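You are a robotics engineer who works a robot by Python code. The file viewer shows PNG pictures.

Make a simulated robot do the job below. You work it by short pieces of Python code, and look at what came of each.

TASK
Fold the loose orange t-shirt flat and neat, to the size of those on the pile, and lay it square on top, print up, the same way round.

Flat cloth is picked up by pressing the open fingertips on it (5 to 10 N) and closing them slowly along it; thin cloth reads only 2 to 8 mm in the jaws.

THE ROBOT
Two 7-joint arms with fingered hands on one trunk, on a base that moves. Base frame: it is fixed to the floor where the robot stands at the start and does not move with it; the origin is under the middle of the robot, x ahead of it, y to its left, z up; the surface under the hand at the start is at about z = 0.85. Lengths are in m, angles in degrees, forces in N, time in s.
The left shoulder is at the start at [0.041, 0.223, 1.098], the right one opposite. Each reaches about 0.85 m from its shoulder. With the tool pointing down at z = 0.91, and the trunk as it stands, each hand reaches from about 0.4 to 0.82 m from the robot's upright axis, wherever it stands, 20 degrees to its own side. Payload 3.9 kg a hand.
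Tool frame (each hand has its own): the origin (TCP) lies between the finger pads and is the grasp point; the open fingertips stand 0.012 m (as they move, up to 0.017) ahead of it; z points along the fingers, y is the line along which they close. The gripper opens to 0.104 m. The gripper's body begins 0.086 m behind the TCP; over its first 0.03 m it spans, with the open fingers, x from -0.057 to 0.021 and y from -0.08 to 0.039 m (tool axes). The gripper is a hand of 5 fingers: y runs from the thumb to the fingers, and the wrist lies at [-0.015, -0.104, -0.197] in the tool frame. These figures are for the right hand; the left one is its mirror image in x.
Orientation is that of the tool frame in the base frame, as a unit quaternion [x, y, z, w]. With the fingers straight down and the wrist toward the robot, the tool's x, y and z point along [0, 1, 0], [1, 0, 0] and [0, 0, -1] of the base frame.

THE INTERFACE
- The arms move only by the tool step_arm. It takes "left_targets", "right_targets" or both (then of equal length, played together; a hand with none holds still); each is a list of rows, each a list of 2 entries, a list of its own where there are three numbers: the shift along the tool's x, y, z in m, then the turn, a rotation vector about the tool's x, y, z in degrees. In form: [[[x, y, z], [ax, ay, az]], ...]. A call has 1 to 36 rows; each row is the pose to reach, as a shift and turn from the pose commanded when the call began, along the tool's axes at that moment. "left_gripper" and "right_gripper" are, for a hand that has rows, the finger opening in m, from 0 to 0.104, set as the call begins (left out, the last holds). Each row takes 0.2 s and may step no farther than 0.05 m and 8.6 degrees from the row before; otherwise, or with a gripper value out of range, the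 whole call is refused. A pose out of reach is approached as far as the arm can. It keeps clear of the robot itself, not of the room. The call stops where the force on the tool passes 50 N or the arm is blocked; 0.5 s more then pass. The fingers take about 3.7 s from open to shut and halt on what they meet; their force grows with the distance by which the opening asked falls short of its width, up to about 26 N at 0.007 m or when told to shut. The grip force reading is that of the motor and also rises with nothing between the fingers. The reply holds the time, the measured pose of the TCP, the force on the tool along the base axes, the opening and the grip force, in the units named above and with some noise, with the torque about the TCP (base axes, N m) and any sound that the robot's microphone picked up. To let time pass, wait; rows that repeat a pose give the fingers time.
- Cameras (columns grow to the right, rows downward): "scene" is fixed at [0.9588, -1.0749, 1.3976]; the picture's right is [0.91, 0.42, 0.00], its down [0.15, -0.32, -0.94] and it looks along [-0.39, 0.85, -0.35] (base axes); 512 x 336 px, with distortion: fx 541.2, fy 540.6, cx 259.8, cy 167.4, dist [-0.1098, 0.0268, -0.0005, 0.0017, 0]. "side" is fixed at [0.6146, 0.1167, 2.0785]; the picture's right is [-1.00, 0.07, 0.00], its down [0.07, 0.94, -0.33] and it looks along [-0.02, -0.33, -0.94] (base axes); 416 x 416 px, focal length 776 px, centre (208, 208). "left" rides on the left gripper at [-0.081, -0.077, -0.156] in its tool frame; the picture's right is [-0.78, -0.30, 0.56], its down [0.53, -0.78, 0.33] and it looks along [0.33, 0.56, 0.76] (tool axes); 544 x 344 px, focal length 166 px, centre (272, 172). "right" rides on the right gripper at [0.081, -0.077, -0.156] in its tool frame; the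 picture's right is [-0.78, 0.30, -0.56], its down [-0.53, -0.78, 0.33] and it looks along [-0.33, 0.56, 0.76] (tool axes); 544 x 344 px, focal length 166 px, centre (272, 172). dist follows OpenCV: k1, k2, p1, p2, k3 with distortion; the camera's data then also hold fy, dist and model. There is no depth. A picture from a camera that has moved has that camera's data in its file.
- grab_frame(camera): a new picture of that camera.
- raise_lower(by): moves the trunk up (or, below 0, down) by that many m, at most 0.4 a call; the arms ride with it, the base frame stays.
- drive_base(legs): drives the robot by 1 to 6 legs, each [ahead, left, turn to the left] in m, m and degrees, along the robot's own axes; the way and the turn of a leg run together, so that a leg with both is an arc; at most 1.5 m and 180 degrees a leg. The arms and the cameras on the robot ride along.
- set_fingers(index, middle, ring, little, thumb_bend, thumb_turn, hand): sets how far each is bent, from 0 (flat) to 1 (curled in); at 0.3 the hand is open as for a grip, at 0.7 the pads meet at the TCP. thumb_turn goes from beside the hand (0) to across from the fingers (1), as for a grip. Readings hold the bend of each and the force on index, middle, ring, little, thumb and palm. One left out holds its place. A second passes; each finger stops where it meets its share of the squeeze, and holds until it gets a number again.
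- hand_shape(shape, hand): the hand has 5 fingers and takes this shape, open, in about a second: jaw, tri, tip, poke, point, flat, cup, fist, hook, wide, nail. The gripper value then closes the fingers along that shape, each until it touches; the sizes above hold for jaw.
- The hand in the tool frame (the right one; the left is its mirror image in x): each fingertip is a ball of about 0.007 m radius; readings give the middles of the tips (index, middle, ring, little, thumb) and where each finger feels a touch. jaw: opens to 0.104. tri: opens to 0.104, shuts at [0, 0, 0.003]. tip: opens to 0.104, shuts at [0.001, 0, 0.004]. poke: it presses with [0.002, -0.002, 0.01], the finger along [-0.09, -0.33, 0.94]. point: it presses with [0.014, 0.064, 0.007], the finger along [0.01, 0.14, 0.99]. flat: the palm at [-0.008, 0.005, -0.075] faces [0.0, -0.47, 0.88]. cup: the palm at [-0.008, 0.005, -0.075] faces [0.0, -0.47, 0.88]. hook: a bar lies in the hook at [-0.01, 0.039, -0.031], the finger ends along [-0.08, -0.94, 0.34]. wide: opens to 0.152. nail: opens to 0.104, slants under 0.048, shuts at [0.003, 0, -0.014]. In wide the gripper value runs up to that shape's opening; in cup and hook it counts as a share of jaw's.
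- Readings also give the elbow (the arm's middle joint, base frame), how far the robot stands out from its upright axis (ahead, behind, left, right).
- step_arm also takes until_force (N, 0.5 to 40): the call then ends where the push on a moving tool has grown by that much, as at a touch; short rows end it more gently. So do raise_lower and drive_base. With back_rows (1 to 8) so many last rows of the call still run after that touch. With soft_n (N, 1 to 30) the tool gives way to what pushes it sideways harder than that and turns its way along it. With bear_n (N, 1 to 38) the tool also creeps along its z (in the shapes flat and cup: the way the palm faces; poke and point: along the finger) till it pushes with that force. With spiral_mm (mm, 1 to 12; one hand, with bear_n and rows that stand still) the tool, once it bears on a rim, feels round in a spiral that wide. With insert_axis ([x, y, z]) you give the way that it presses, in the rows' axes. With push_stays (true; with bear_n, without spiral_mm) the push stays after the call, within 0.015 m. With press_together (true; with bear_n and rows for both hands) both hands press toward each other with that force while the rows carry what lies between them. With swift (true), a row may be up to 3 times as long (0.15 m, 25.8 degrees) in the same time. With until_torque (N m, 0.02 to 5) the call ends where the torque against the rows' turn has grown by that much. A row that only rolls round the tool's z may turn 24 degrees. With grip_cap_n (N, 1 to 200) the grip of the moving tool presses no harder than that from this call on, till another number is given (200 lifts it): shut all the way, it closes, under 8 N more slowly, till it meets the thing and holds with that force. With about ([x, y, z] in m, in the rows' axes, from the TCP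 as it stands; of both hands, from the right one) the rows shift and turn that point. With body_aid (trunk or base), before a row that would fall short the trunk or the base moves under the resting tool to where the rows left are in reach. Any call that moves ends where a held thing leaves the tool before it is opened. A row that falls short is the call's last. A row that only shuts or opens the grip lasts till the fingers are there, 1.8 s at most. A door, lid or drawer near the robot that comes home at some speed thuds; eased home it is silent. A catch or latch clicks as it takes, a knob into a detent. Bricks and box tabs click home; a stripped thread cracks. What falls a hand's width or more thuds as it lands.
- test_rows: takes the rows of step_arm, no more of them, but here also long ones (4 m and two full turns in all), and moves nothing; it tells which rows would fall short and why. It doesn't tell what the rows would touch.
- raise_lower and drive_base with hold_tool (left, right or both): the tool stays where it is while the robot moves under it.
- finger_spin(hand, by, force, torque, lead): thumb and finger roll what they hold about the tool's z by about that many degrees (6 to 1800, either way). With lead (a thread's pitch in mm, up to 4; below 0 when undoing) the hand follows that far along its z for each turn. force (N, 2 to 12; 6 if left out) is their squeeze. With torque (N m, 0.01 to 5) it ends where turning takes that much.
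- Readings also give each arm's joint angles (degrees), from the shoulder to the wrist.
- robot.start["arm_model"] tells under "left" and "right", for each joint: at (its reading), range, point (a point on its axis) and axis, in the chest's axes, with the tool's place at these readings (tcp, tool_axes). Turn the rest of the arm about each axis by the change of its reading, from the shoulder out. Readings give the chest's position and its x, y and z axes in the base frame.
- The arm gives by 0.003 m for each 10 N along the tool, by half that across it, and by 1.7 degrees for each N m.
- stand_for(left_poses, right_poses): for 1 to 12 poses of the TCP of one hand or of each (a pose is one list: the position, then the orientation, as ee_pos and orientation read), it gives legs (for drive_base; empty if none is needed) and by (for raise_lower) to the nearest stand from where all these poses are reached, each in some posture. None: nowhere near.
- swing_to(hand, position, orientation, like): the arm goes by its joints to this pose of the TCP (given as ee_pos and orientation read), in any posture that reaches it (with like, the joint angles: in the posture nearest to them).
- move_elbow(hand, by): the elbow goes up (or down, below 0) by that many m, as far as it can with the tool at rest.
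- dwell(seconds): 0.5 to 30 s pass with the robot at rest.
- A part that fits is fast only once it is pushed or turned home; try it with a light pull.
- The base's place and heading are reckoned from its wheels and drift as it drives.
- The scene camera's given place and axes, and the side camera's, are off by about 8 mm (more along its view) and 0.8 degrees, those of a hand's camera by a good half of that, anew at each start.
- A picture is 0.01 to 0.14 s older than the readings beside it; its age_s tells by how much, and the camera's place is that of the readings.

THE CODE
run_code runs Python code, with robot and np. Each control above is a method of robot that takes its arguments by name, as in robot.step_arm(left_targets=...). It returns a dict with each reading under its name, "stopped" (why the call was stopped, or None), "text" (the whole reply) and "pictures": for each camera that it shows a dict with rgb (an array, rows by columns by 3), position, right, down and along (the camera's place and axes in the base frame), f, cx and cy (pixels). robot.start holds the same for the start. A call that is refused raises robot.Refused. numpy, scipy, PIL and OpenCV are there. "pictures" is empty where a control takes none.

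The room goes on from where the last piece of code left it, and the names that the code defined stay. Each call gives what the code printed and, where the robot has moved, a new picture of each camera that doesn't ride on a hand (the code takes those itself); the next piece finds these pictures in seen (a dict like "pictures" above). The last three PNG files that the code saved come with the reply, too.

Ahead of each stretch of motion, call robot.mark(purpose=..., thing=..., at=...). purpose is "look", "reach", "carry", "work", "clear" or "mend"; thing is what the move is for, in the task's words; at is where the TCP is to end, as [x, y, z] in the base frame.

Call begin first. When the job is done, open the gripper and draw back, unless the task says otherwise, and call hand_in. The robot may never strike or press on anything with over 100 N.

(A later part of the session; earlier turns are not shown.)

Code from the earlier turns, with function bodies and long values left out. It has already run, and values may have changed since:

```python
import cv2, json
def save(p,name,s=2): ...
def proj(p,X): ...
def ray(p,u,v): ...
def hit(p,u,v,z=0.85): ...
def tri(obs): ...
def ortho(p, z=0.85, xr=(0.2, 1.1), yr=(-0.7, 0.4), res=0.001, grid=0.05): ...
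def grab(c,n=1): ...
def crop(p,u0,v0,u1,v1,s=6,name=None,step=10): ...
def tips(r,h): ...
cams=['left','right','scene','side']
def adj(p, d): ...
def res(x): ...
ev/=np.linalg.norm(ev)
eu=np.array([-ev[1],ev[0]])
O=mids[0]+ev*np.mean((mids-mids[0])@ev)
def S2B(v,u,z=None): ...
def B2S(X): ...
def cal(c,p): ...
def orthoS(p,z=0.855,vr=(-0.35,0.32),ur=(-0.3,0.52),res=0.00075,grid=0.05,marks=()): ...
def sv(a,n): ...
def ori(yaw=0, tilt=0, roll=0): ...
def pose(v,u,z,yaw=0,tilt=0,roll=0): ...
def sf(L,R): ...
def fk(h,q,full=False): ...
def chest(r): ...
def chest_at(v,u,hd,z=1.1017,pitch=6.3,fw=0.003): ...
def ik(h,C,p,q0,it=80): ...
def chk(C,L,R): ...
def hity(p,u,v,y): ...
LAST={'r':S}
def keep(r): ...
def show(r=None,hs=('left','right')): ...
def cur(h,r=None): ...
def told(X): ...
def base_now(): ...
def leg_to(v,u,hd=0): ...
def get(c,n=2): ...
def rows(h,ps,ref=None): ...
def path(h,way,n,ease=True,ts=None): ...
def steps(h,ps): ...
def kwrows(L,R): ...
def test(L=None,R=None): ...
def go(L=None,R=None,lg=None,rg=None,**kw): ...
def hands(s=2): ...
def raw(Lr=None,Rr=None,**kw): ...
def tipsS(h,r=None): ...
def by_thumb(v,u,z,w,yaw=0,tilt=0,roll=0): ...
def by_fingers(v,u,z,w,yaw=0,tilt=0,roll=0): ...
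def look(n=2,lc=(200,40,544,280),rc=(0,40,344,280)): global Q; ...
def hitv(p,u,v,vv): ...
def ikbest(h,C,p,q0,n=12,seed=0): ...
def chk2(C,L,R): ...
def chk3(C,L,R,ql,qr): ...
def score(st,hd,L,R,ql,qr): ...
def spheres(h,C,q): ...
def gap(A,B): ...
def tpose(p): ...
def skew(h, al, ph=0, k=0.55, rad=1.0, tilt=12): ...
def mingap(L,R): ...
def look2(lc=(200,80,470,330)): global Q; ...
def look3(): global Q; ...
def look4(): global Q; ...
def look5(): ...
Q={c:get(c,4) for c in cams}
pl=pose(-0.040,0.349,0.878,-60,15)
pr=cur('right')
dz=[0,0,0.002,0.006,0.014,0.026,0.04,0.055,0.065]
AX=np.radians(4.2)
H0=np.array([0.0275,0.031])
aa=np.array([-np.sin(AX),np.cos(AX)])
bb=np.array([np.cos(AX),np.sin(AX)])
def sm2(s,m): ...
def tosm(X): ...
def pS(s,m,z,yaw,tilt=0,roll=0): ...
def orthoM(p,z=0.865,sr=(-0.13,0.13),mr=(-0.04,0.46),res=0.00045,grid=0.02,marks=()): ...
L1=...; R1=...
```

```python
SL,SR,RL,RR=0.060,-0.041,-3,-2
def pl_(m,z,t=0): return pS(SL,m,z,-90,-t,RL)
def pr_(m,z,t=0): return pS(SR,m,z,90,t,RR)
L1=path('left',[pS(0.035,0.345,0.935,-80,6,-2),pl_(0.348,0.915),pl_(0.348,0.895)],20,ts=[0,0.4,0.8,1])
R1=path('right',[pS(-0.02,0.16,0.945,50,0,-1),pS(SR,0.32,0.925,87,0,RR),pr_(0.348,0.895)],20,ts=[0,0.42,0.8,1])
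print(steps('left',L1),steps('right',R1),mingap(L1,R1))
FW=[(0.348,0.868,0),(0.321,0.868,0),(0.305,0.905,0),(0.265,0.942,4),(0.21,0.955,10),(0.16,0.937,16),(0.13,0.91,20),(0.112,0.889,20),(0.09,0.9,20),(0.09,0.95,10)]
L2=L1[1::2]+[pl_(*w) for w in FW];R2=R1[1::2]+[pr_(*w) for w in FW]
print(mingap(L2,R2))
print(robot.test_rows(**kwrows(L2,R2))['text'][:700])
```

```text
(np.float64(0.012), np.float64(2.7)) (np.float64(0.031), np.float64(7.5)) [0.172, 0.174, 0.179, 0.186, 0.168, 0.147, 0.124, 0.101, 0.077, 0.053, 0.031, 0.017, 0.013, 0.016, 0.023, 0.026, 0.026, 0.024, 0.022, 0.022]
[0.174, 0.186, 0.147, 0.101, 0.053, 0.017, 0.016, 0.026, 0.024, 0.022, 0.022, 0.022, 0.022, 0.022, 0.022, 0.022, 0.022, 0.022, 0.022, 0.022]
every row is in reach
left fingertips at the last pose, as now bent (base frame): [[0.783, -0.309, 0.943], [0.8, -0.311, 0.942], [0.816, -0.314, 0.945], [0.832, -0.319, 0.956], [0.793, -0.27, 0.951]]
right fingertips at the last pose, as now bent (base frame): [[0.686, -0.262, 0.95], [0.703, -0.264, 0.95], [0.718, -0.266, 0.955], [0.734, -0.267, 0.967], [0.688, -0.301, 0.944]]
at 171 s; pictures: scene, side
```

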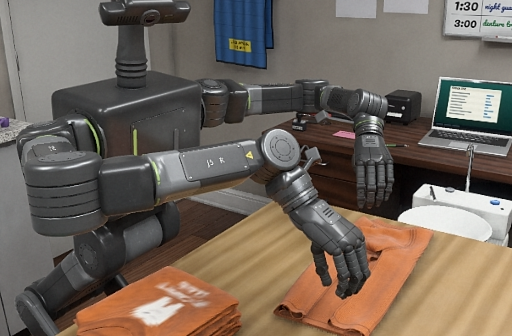

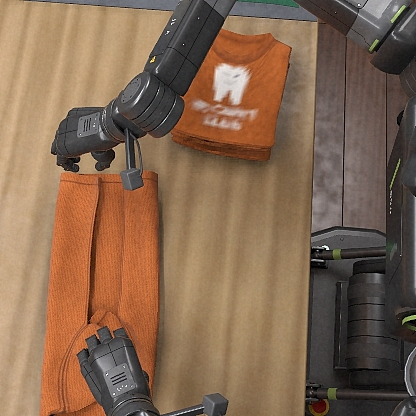

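```python
L1=path('left',[pS(0.04,0.345,0.935,-82,5,-2),pl_(0.348,0.918),pl_(0.348,0.895)],20,ts=[0,0.33,0.65,1])
R1=path('right',[pS(-0.025,0.16,0.945,50,0,-1),pS(SR-0.005,0.32,0.925,87,0,RR),pr_(0.348,0.895)],20,ts=[0,0.42,0.8,1])
print(steps('left',L1),steps('right',R1),mingap(L1,R1))
robot.mark(purpose='reach',thing='chest of the orange t-shirt, with the sleeves',at=[float(x) for x in pr_(0.348,0.868)[0]])
r=go(L1,R1,lg=0.056,rg=0.056)
def tipsM(h):
    p,R=cur(h);return np.array([tosm(p+R@np.array(t)) for t in LAST['r'][h+'_fingertips']])
print(tipsM('left'));print(tipsM('right'))
Q={c:get(c,3) for c in cams}
crop(Q['scene'],320,180,470,290,8,'a.png')
mk=[t[:2] for h in('left','right') for t in tipsM(h)[[0,1,2,4]]]
sv(np.hstack([orthoM(Q[c],z=0.868,mr=(0.2,0.46),res=0.0004,marks=mk) for c in('left','right')]),'b.png')
```

```text
(np.float64(0.014), np.float64(3.6)) (np.float64(0.031), np.float64(7.5)) [0.173, 0.177, 0.184, 0.187, 0.168, 0.148, 0.126, 0.103, 0.081, 0.059, 0.039, 0.025, 0.02, 0.023, 0.028, 0.03, 0.029, 0.026, 0.023, 0.022]
t 175.6 stopped None
left vuz [0.0621 0.3829 0.8952] y [ 0.07 -1.    0.  ] z [-0.05 -0.01 -1.  ] F [0.3, 0.0, 0.0] open 0.0544 grip 0.1 ff [0.1, 0.0, 0.0, 0.0, 0.0, 0.0] q [86.3, 42.8, -71.9, 64.3, 113.1, -83.6, -64.7]
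right vuz [-0.0404  0.3753  0.896 ] y [-0.08  1.    0.01] z [ 0.04  0.01 -1.  ] F [0.2, 0.5, -0.5] open 0.0548 grip 0.0 ff [0.1, 0.0, 0.0, 0.1, 0.0, 0.0] q [92.2, -9.7, -84.5, 61.4, 98.3, -58.9, -28.2]
left joints allow a turn about the tool's z of: [50.0, -100.0]
right joints allow a turn about the tool's z of: [100.0, -30.0]
[[0.0543 0.3132 0.891 ]
 [0.0708 0.3134 0.8903]
 [0.087  0.3127 0.8935]
 [0.1029 0.3102 0.9048]
 [0.0606 0.3849 0.8927]]
[[-4.750e-02  3.843e-01  8.922e-01]
 [-3.150e-02  3.832e-01  8.927e-01]
 [-1.590e-02  3.840e-01  8.976e-01]
 [-5.000e-04  3.863e-01  9.097e-01]
 [-4.220e-02  3.132e-01  8.934e-01]]
at 176 s; pictures: scene, side, a.png, b.png
```

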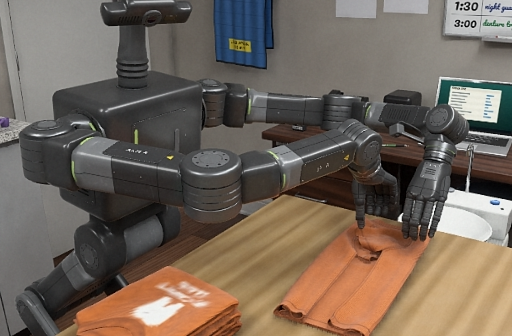

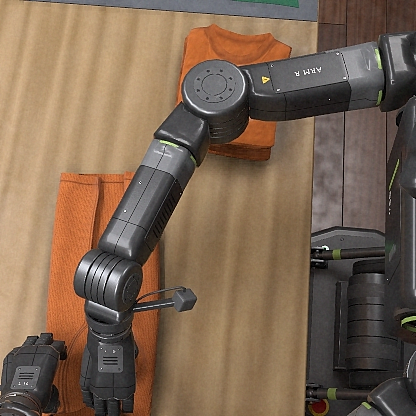

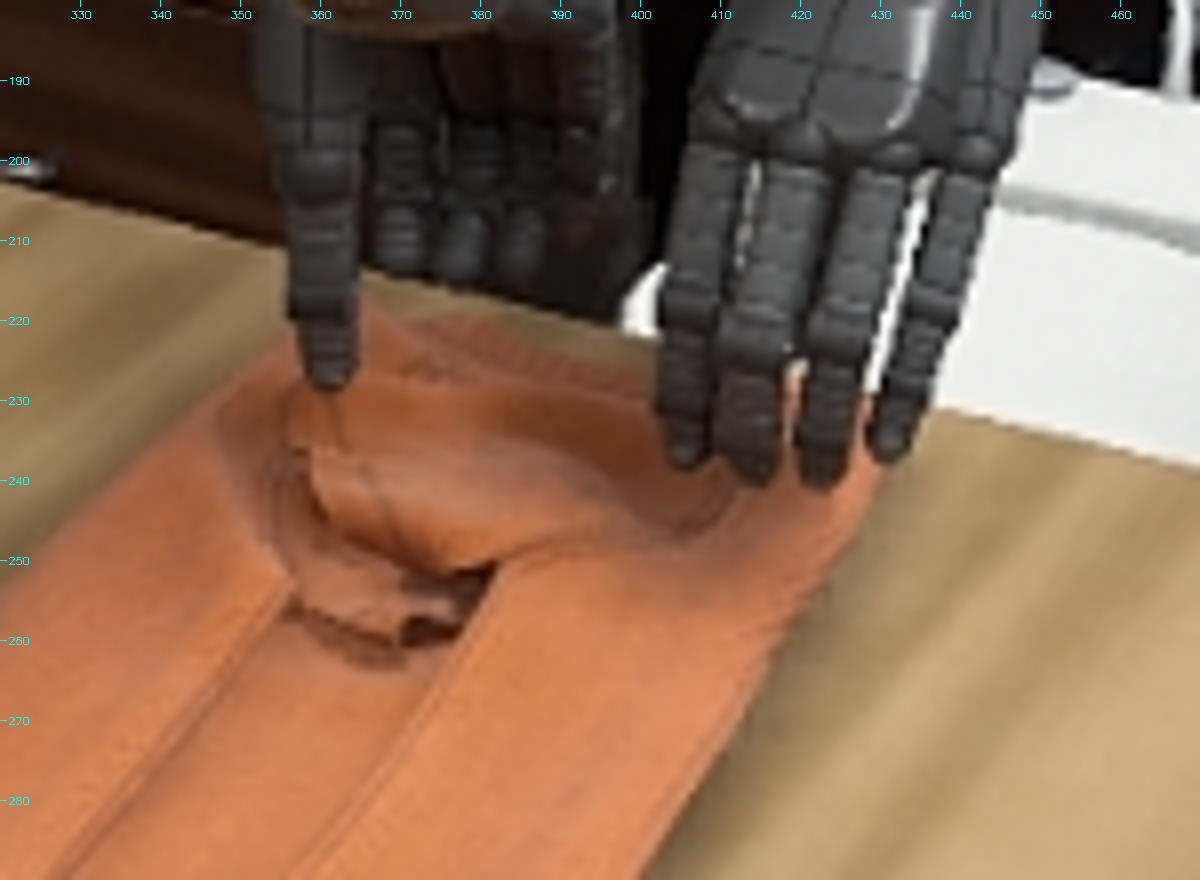

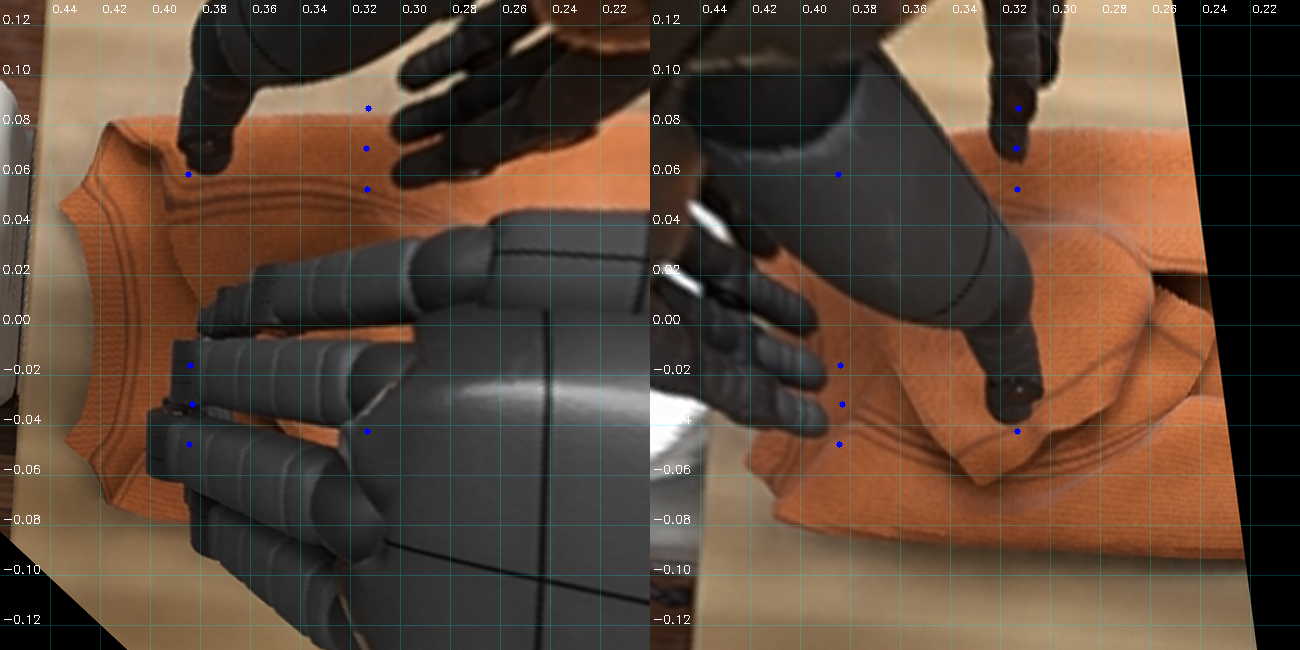

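```python
r=go(path('left',[pl_(0.348,0.873)],4),path('right',[pr_(0.348,0.875)],4))
Z=[[0,0,0],[0,0,0]]
r=raw([Z]*6,[Z]*6,bear_n=7)
print(tipsM('left'));print(tipsM('right'))
```

```text
t 176.9 stopped None
left vuz [0.0619 0.3821 0.8725] y [ 0.08 -1.    0.  ] z [-0.05 -0.01 -1.  ] F [0.2, 0.1, -0.1] open 0.0544 grip 0.1 ff [0.1, 0.0, 0.1, 0.0, 0.0, 0.0] q [83.8, 42.6, -71.8, 64.0, 112.4, -81.8, -66.1]
right vuz [-0.0388  0.375   0.8748] y [-0.08  1.    0.  ] z [ 0.03  0.   -1.  ] F [0.0, 0.7, -0.5] open 0.0548 grip 0.1 ff [0.0, 0.0, 0.1, 0.1, 0.0, 0.0] q [90.7, -9.9, -86.5, 60.5, 98.6, -56.9, -29.5]
left joints allow a turn about the tool's z of: [50.0, -90.0]
right joints allow a turn about the tool's z of: [90.0, -30.0]
t 178.7 stopped None
left vuz [0.0613 0.3817 0.8648] y [ 0.07 -1.    0.01] z [-0.05 -0.01 -1.  ] F [0.5, 0.5, 8.2] open 0.0556 grip 0.0 ff [0.0, 0.1, 0.1, 0.1, 0.0, 0.1] q [82.7, 42.4, -71.5, 63.6, 112.3, -81.1, -67.1]
right vuz [-0.0386  0.3748  0.8651] y [-0.07  1.   -0.  ] z [ 0.03 -0.   -1.  ] F [-0.6, 0.5, 7.0] open 0.0552 grip 0.0 ff [0.1, 0.0, 0.1, 0.0, 0.0, 0.0] q [89.8, -10.4, -86.9, 59.3, 98.0, -56.7, -30.1]
[[0.0535 0.312  0.8608]
 [0.07   0.3121 0.8602]
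 [0.0862 0.3115 0.8634]
 [0.1021 0.3091 0.8747]
 [0.0598 0.3837 0.8621]]
[[-0.0457  0.3836  0.861 ]
 [-0.0297  0.3825  0.8614]
 [-0.014   0.3833  0.8663]
 [ 0.0014  0.3857  0.8784]
 [-0.0405  0.3125  0.8629]]
at 179 s; pictures: scene, side
```

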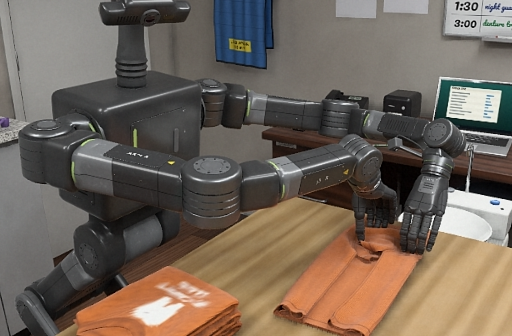

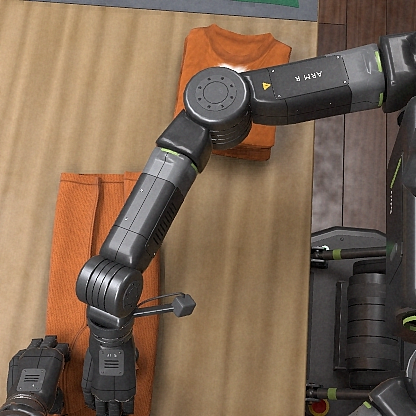

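```python
robot.mark(purpose='reach',thing='chest of the orange t-shirt, with the sleeves',at=[float(x) for x in pr_(0.320,0.866)[0]])
n=10
Lr=[[[0,float(0.031*min(i+1,n)/n),0],[0,0,0]] for i in range(n+2)]
Rr=[[[0,float(-0.028*min(i+1,n)/n),0],[0,0,0]] for i in range(n+2)]
r=raw(Lr,Rr,bear_n=7,left_gripper=0.0,right_gripper=0.0)
print(tipsM('left'));print(tipsM('right'))
def look6():
    global Q
    Q={c:get(c,3) for c in cams}
    crop(Q['scene'],270,176,470,336,6,'a.png')
    sv(np.hstack([crop(Q['left'],200,110,400,330,3,step=0),crop(Q['right'],150,110,350,330,3,step=0)]),'b.png')
    sv(orthoM(Q['side']),'c.png')
look6()
```

```text
t 181.6 stopped None
left vuz [0.0632 0.3504 0.8655] y [ 0.08 -1.    0.  ] z [-0.05 -0.01 -1.  ] F [-0.7, 0.3, 5.5] open 0.0 grip 25.8 ff [0.0, 0.0, 0.0, 0.0, 0.0, 0.0] q [82.8, 39.9, -71.5, 65.3, 110.7, -79.4, -63.2]
right vuz [-0.0364  0.3473  0.8661] y [-0.07  1.   -0.  ] z [ 0.04  0.   -1.  ] F [0.7, 0.9, 7.7] open 0.0 grip 25.9 ff [0.0, 0.0, 0.1, 0.0, 0.0, 0.1] q [89.4, -5.1, -86.4, 65.5, 97.3, -56.8, -29.2]
[[0.0516 0.3141 0.8617]
 [0.0706 0.3138 0.8611]
 [0.086  0.3157 0.8634]
 [0.1024 0.3133 0.8755]
 [0.0591 0.3315 0.8626]]
[[-0.0453  0.3265  0.8628]
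 [-0.0292  0.3253  0.8624]
 [-0.0124  0.3222  0.8667]
 [ 0.0018  0.3211  0.88  ]
 [-0.0396  0.3068  0.8626]]
at 183 s; pictures: scene, side, a.png, b.png, c.png
```

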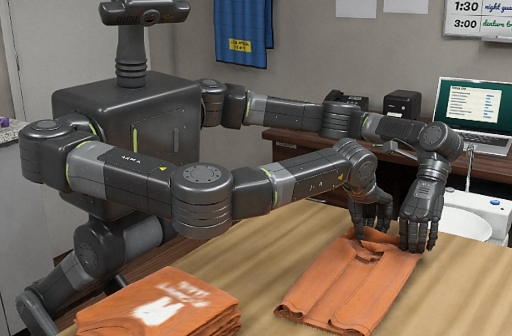

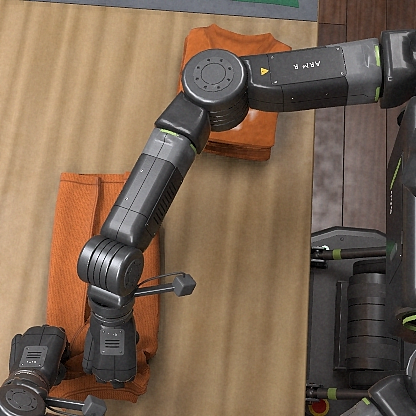

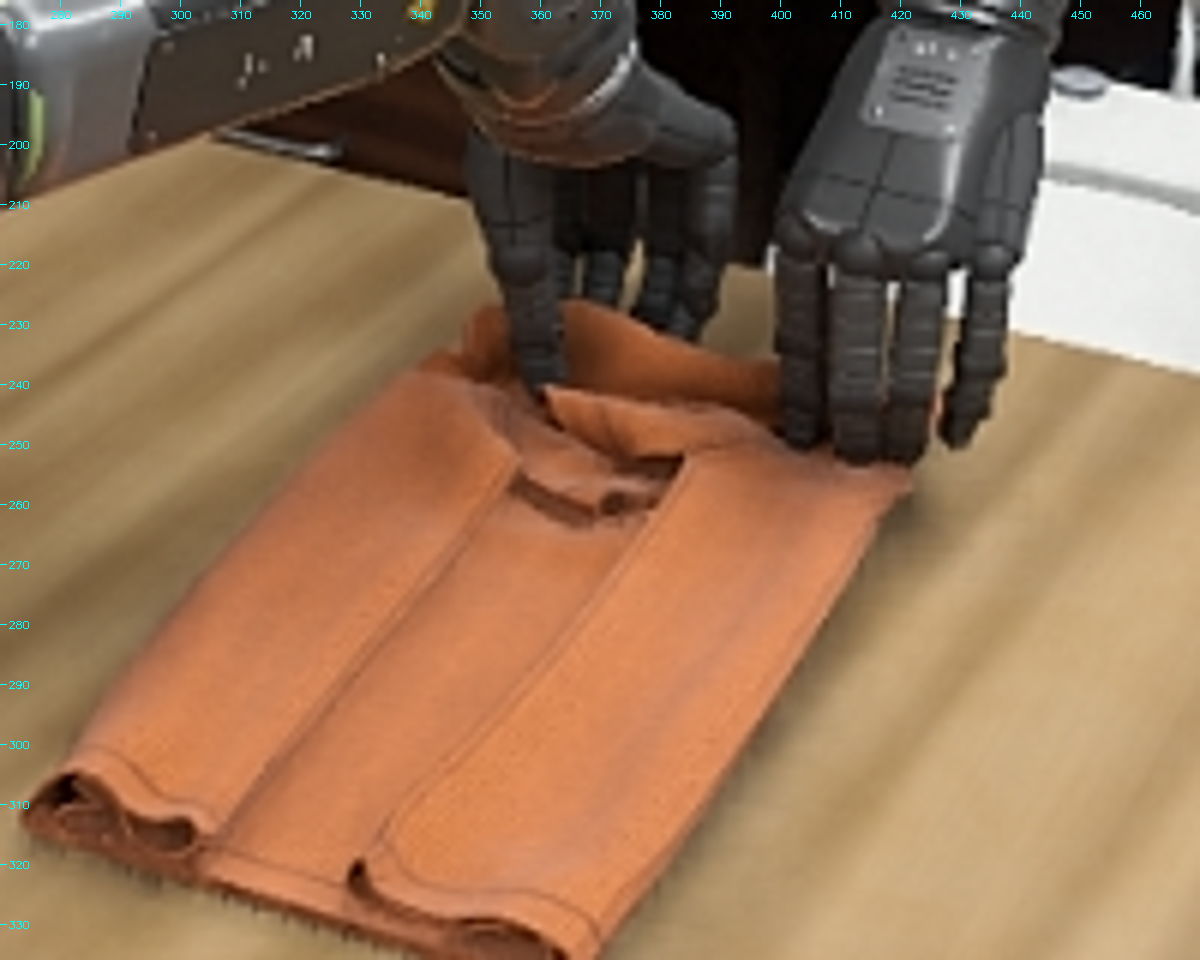

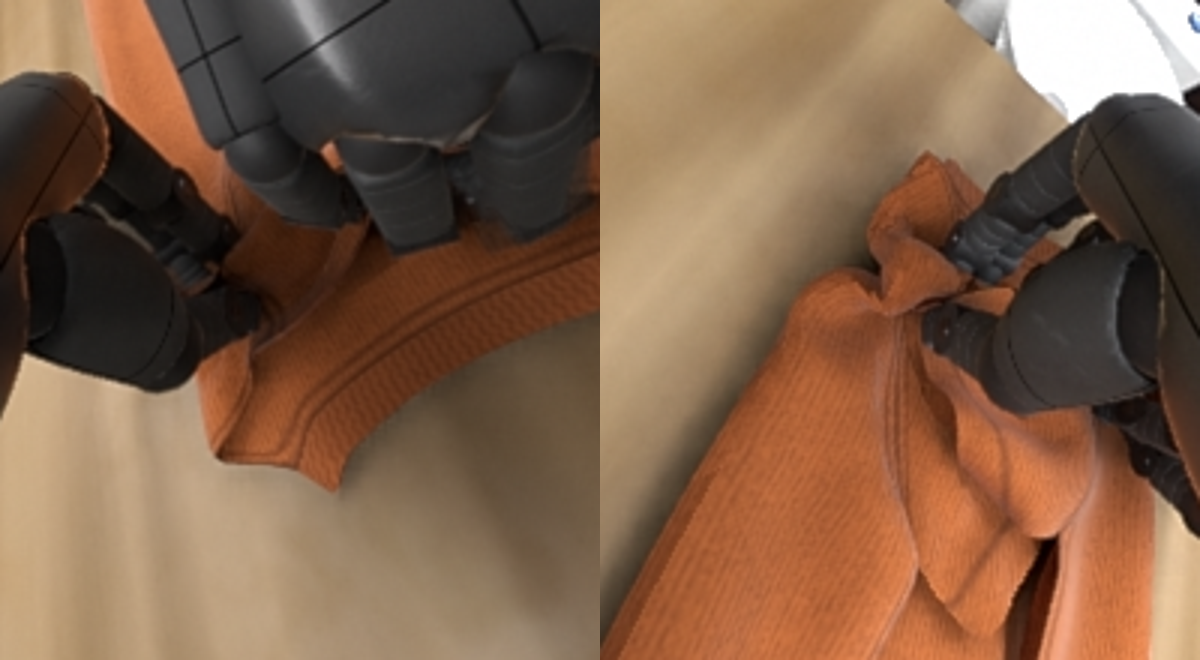

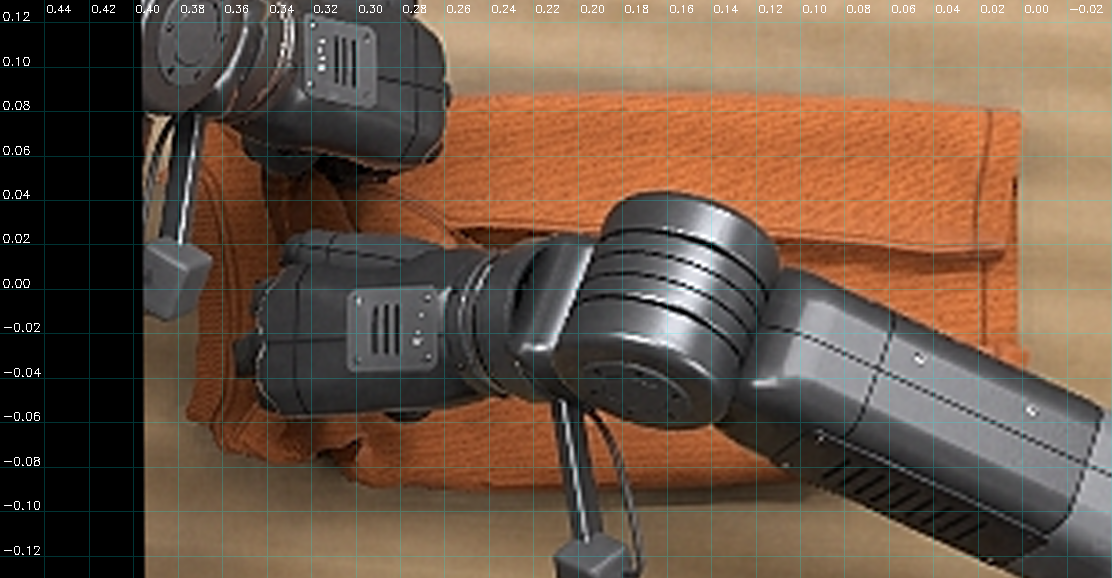

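```python
print(tosm(cur('left')[0]),tosm(cur('right')[0]))
SL,SR=0.0595,-0.0405
FW=[(0.316,0.885,0),(0.300,0.912,1),(0.268,0.940,4)]
L1=path('left',[pl_(*w) for w in FW],8);R1=path('right',[pr_(*w) for w in FW],8)
robot.mark(purpose='work',thing='collar half of the orange t-shirt',at=[float(x) for x in pr_(0.112,0.889)[0]])
r=go(L1,R1)
look6()
```

```text
[0.0589 0.3159 0.8655] [-0.0405  0.3201  0.8661]
t 184.7 stopped None
left vuz [0.0672 0.3029 0.9368] y [ 0.07 -0.99 -0.07] z [-0.06  0.06 -1.  ] F [-0.7, -0.3, -0.2] open 0.0 grip 25.8 ff [0.0, 0.0, 0.0, 0.0, 0.1, 0.1] q [91.1, 33.8, -71.3, 66.3, 107.7, -84.9, -51.8]
right vuz [-0.0324  0.2948  0.9369] y [-0.08  1.    0.06] z [ 0.03  0.07 -1.  ] F [1.3, 0.8, -0.7] open 0.0 grip 26.1 ff [0.0, 0.1, 0.1, 0.0, 0.0, 0.0] q [94.1, 5.8, -81.0, 76.8, 101.8, -60.3, -27.9]
left joints allow a turn about the tool's z of: [40.0, -100.0]
right joints allow a turn about the tool's z of: [150.0, -60.0]
at 185 s; pictures: scene, side, a.png, b.png, c.png
```

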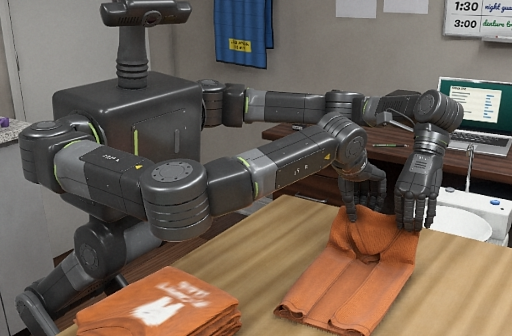

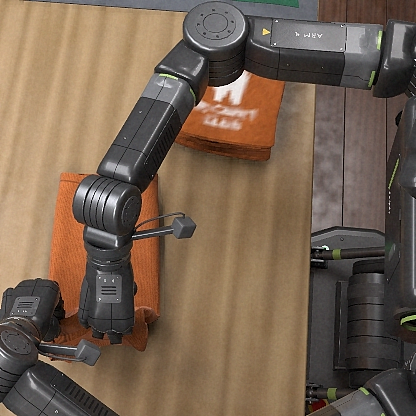

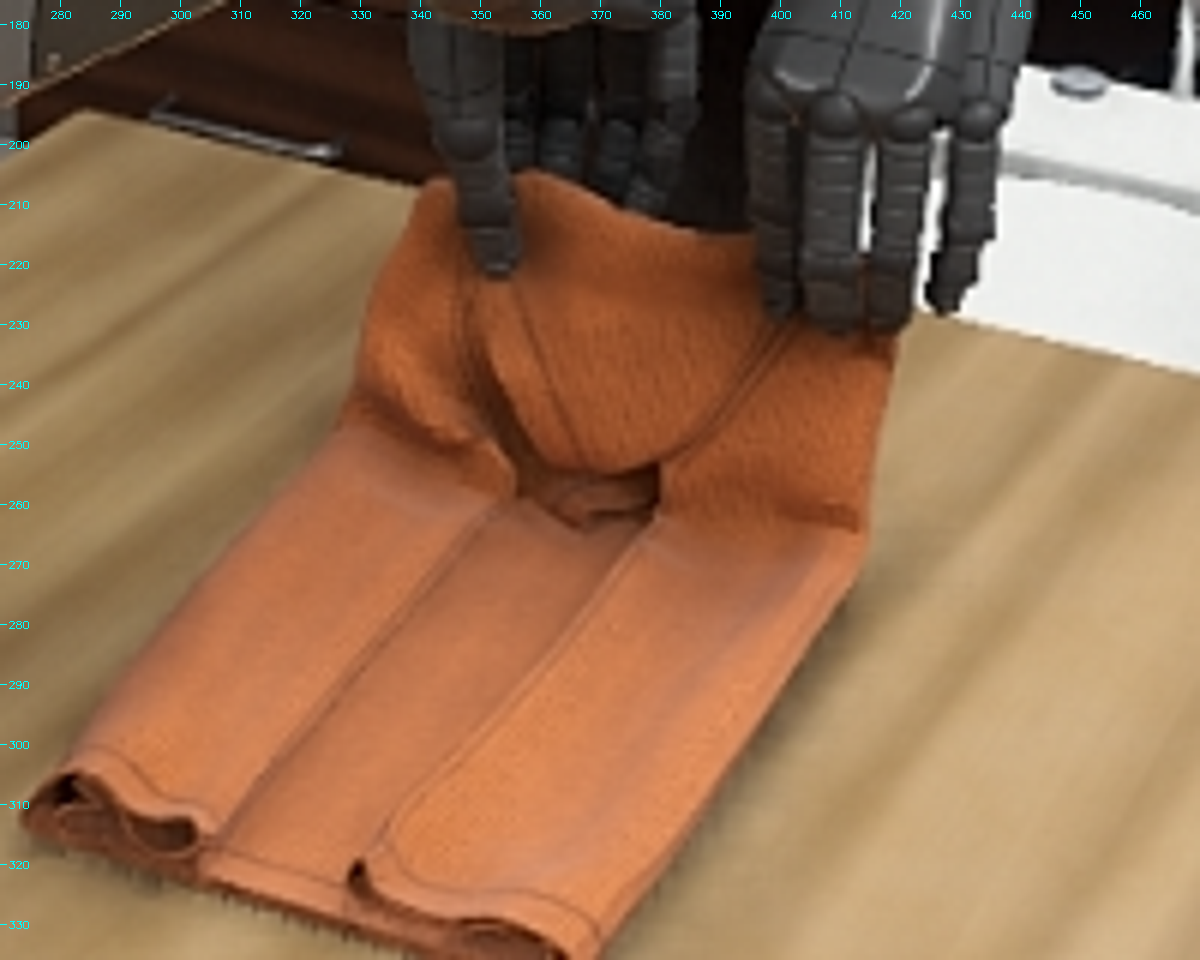

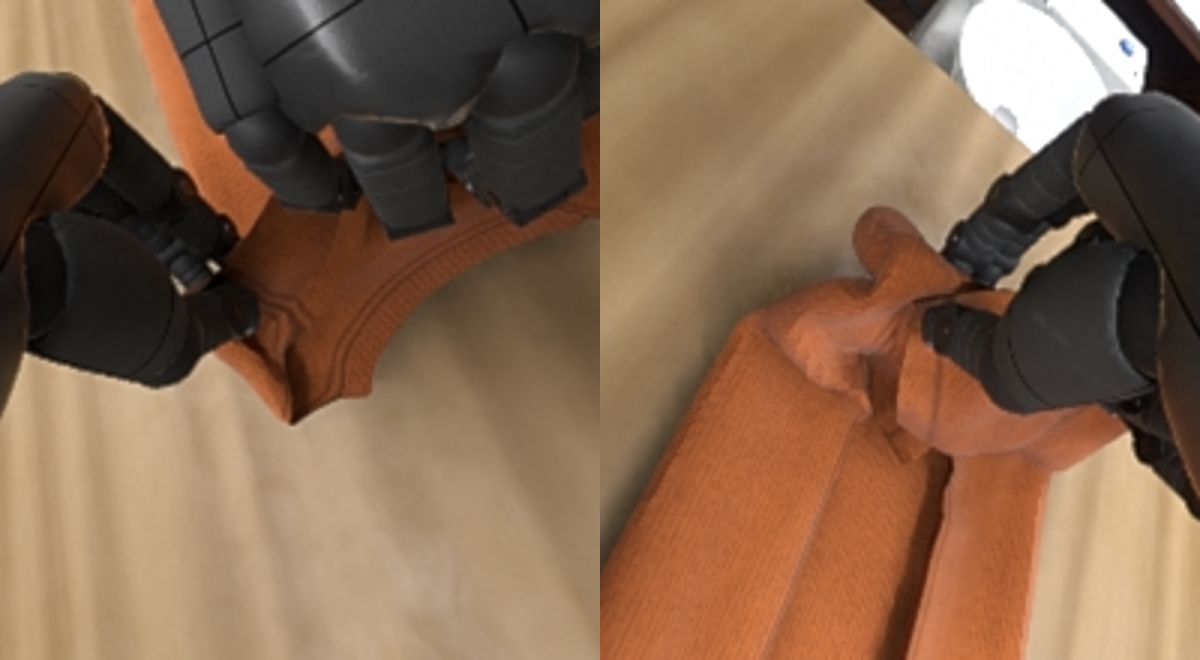

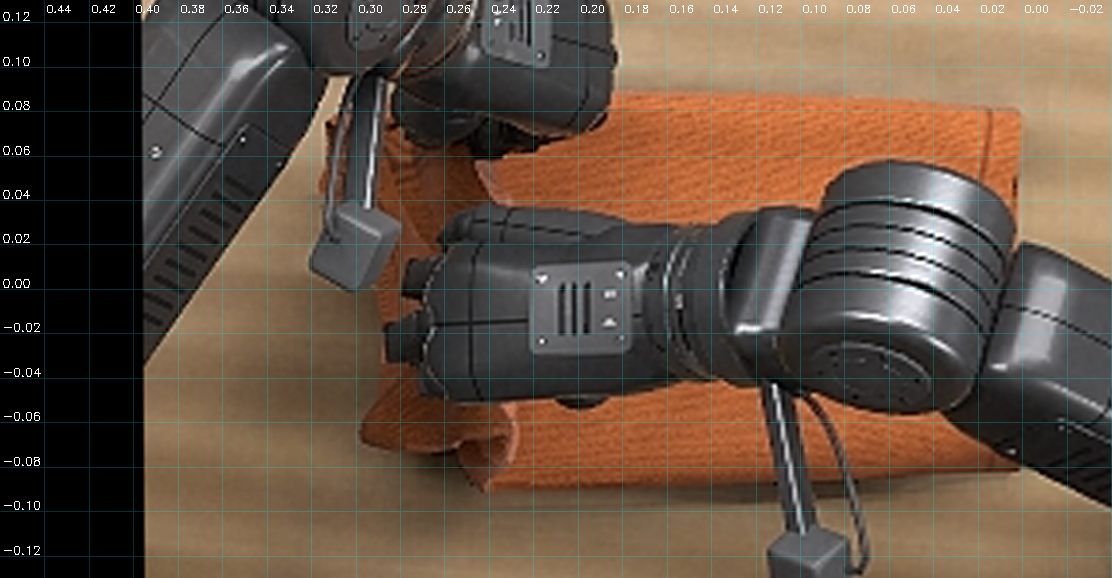

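```python
FW=[(0.238,0.957,7),(0.205,0.961,10),(0.168,0.947,15),(0.140,0.920,19)]
L1=path('left',[pl_(*w) for w in FW],12);R1=path('right',[pr_(*w) for w in FW],12)
print(steps('left',L1),mingap(L1,R1))
r=go(L1,R1)
look6()
```

```text
(np.float64(0.016), np.float64(1.9)) [0.021, 0.021, 0.021, 0.021, 0.021, 0.021, 0.021, 0.021, 0.021, 0.021, 0.021, 0.021]
t 188.7 stopped None
left vuz [0.0771 0.1751 0.9189] y [ 0.07 -0.94 -0.33] z [-0.08  0.33 -0.94] F [-0.5, -0.2, -0.1] open 0.0 grip 25.8 ff [0.0, 0.0, 0.0, 0.0, 0.0, 0.0] q [96.2, 9.8, -80.4, 52.4, 97.9, -86.4, -41.7]
right vuz [-0.023   0.1676  0.919 ] y [-0.07  0.94  0.33] z [ 0.01  0.33 -0.94] F [1.6, 0.0, -0.5] open 0.0 grip 26.3 ff [0.1, 0.0, 0.1, 0.0, 0.0, 0.0] q [79.0, 30.3, -69.9, 91.4, 110.5, -56.2, -45.5]
left joints allow a turn about the tool's z of: [20.0, -90.0]
right joints allow a turn about the tool's z of: [190.0, -90.0]
at 192 s; pictures: scene, side, a.png, b.png, c.png
```

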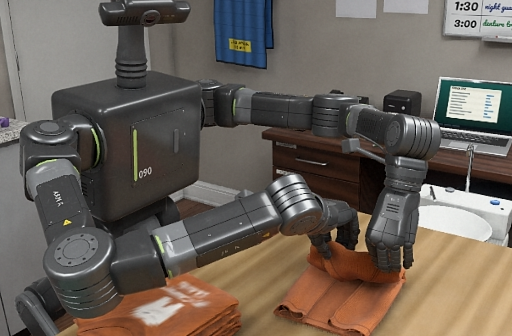

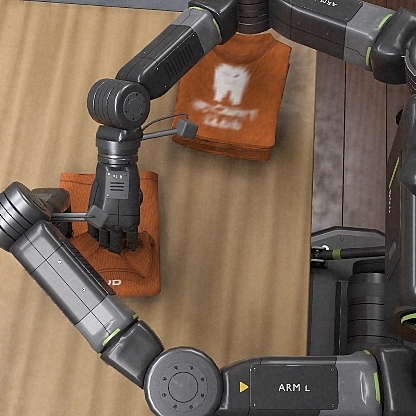

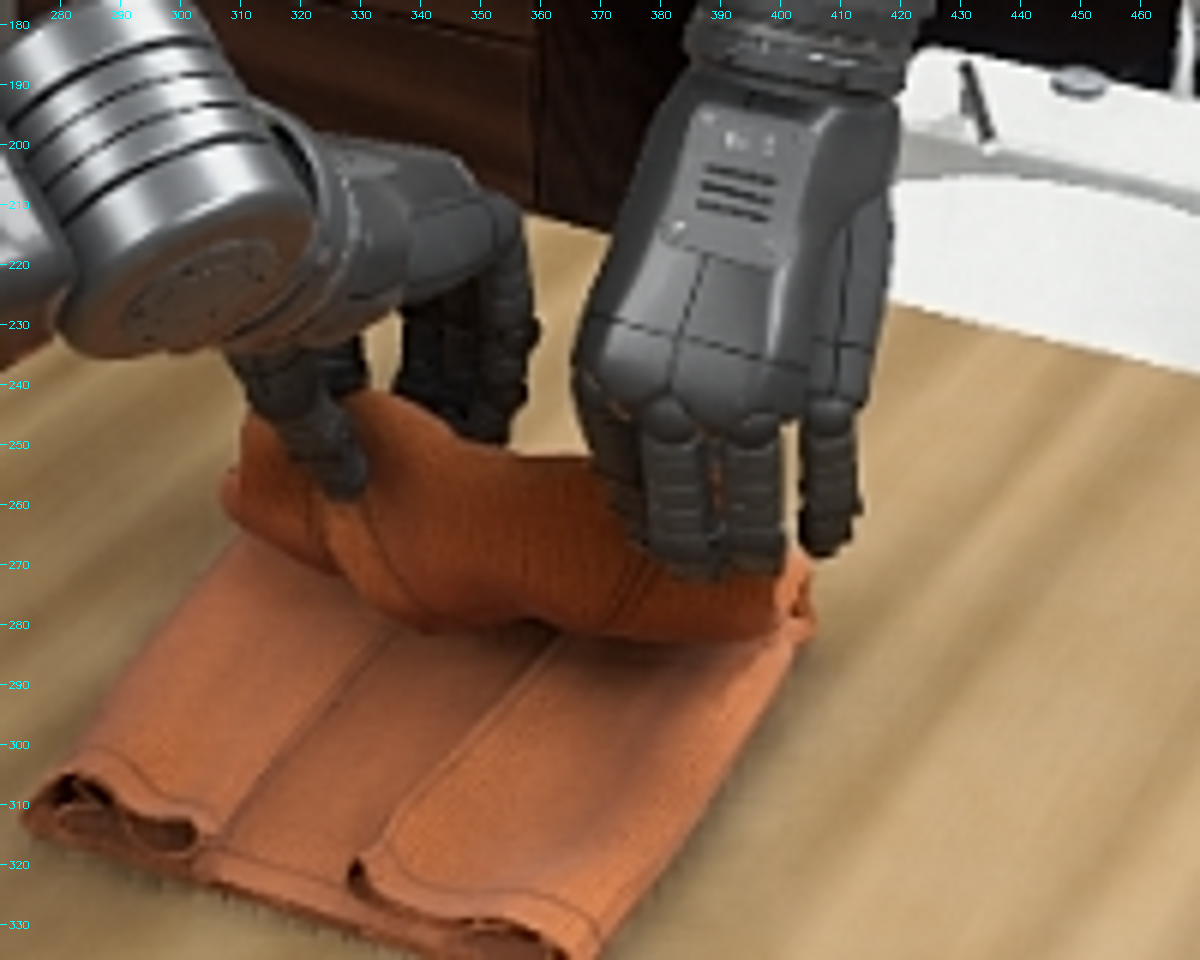

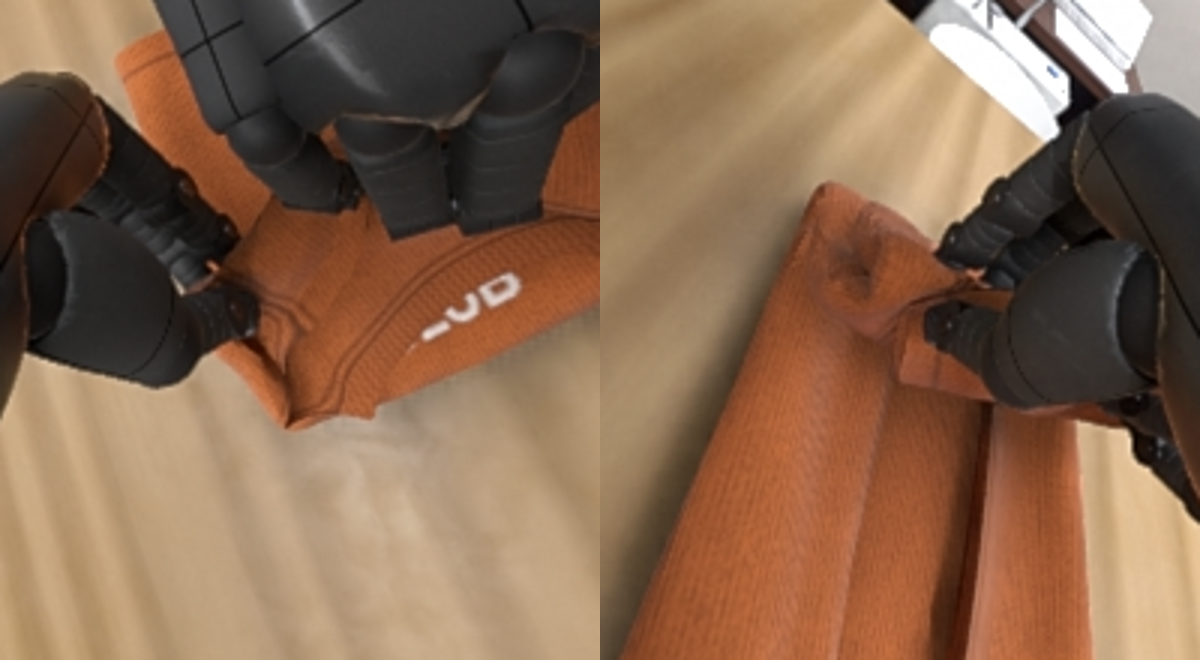

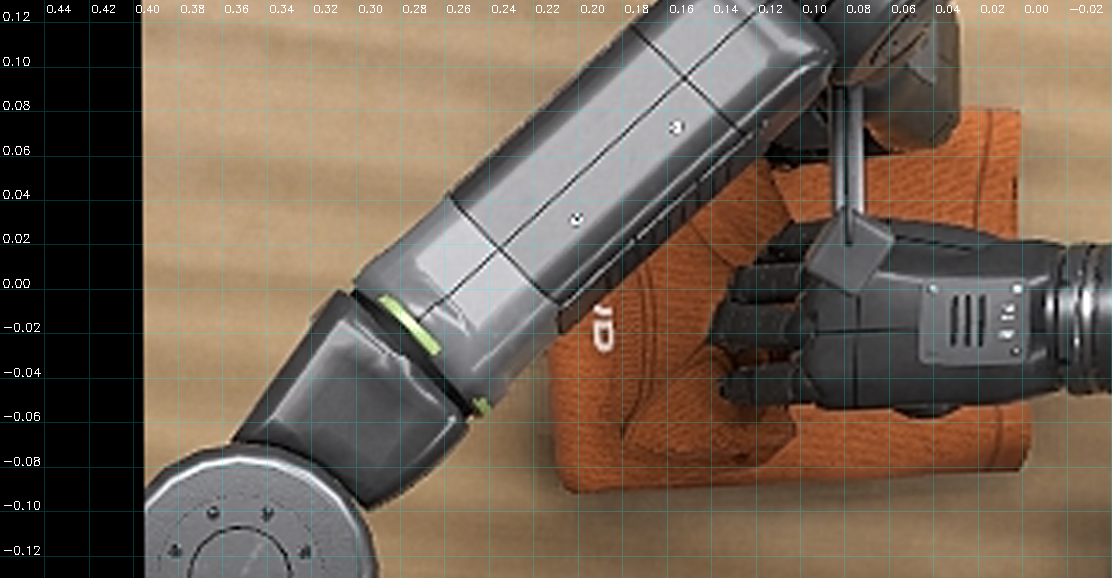

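```python
r=LAST['r'];print([k for k in r if 'elbow' in k]);print(np.round(B2S(r['right_elbow']),3),np.round(B2S(r['left_elbow']),3))
FW=[(0.126,0.903,19),(0.116,0.889,18)]
L1=path('left',[pl_(*w) for w in FW],6);R1=path('right',[pr_(*w) for w in FW],6)
C=chest(LAST['r']);q=ik('right',C,R1[-1],r['right_joint angles'],30)[0]
print([(np.round(B2S(s[0]),3).tolist(),s[1]) for s in spheres('right',C,q)[0][:10]])
```

```text
['left_elbow', 'right_elbow']
[-0.185 -0.233  1.019] [-0.138  0.398  1.103]
[([-0.196, -0.244, 1.0], 0.055), ([-0.157, -0.198, 1.009], 0.055), ([-0.118, -0.152, 1.018], 0.055), ([-0.079, -0.107, 1.027], 0.055), ([-0.041, -0.061, 1.036], 0.055), ([-0.002, -0.016, 1.045], 0.055), ([-0.357, -0.147, 1.059], 0.06), ([-0.304, -0.179, 1.039], 0.06), ([-0.25, -0.211, 1.019], 0.06), ([-0.196, -0.244, 1.0], 0.06)]
at 192 s; pictures: none, as the robot has not moved
```

```python
robot.mark(purpose='work',thing='collar half of the orange t-shirt',at=[float(x) for x in pr_(0.116,0.889)[0]])
r=keep(robot.move_elbow(hand='right',by=0.07));show();print(np.round(B2S(r['right_elbow']),3))
FW=[(0.126,0.903,18),(0.116,0.889,16)]
L1=path('left',[pl_(*w) for w in FW],6);R1=path('right',[pr_(*w) for w in FW],6)
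print(mingap(L1,R1))
r=go(L1,R1);print(np.round(B2S(r['right_elbow']),3))
look6()
```

```text
t 193.0 stopped None
left vuz [0.0772 0.1747 0.9187] y [ 0.07 -0.94 -0.33] z [-0.08  0.33 -0.94] F [-0.3, -0.2, -0.1] open 0.0 grip 26.4 ff [0.0, 0.1, 0.1, 0.1, 0.1, 0.0] q [97.1, 9.9, -82.0, 52.5, 99.4, -85.7, -41.6]
right vuz [-0.0229  0.1675  0.9197] y [-0.07  0.94  0.33] z [ 0.01  0.33 -0.94] F [1.7, 0.1, -0.5] open 0.0 grip 25.5 ff [0.1, 0.0, 0.0, 0.0, 0.0, 0.0] q [94.4, 32.4, -91.7, 91.6, 129.3, -43.9, -54.4]
[-0.179 -0.243  1.088]
[0.021, 0.021, 0.021, 0.02, 0.021, 0.021]
t 194.7 stopped None
left vuz [0.0783 0.1512 0.8891] y [ 0.07 -0.96 -0.28] z [-0.07  0.28 -0.96] F [-0.6, -0.3, 0.6] open 0.0 grip 26.4 ff [0.0, 0.1, 0.0, 0.0, 0.0, 0.0] q [93.5, 8.4, -81.1, 51.9, 98.4, -81.2, -42.0]
right vuz [-0.0214  0.1439  0.8893] y [-0.07  0.96  0.28] z [ 0.02  0.28 -0.96] F [1.4, 0.5, 0.1] open 0.0 grip 25.8 ff [0.0, 0.0, 0.0, 0.0, 0.0, 0.1] q [93.4, 34.2, -93.9, 91.5, 127.9, -44.8, -56.6]
left joints allow a turn about the tool's z of: [20.0, -100.0]
right joints allow a turn about the tool's z of: [30.0, -90.0]
[-0.184 -0.252  1.082]
at 198 s; pictures: scene, side, a.png, b.png, c.png
```

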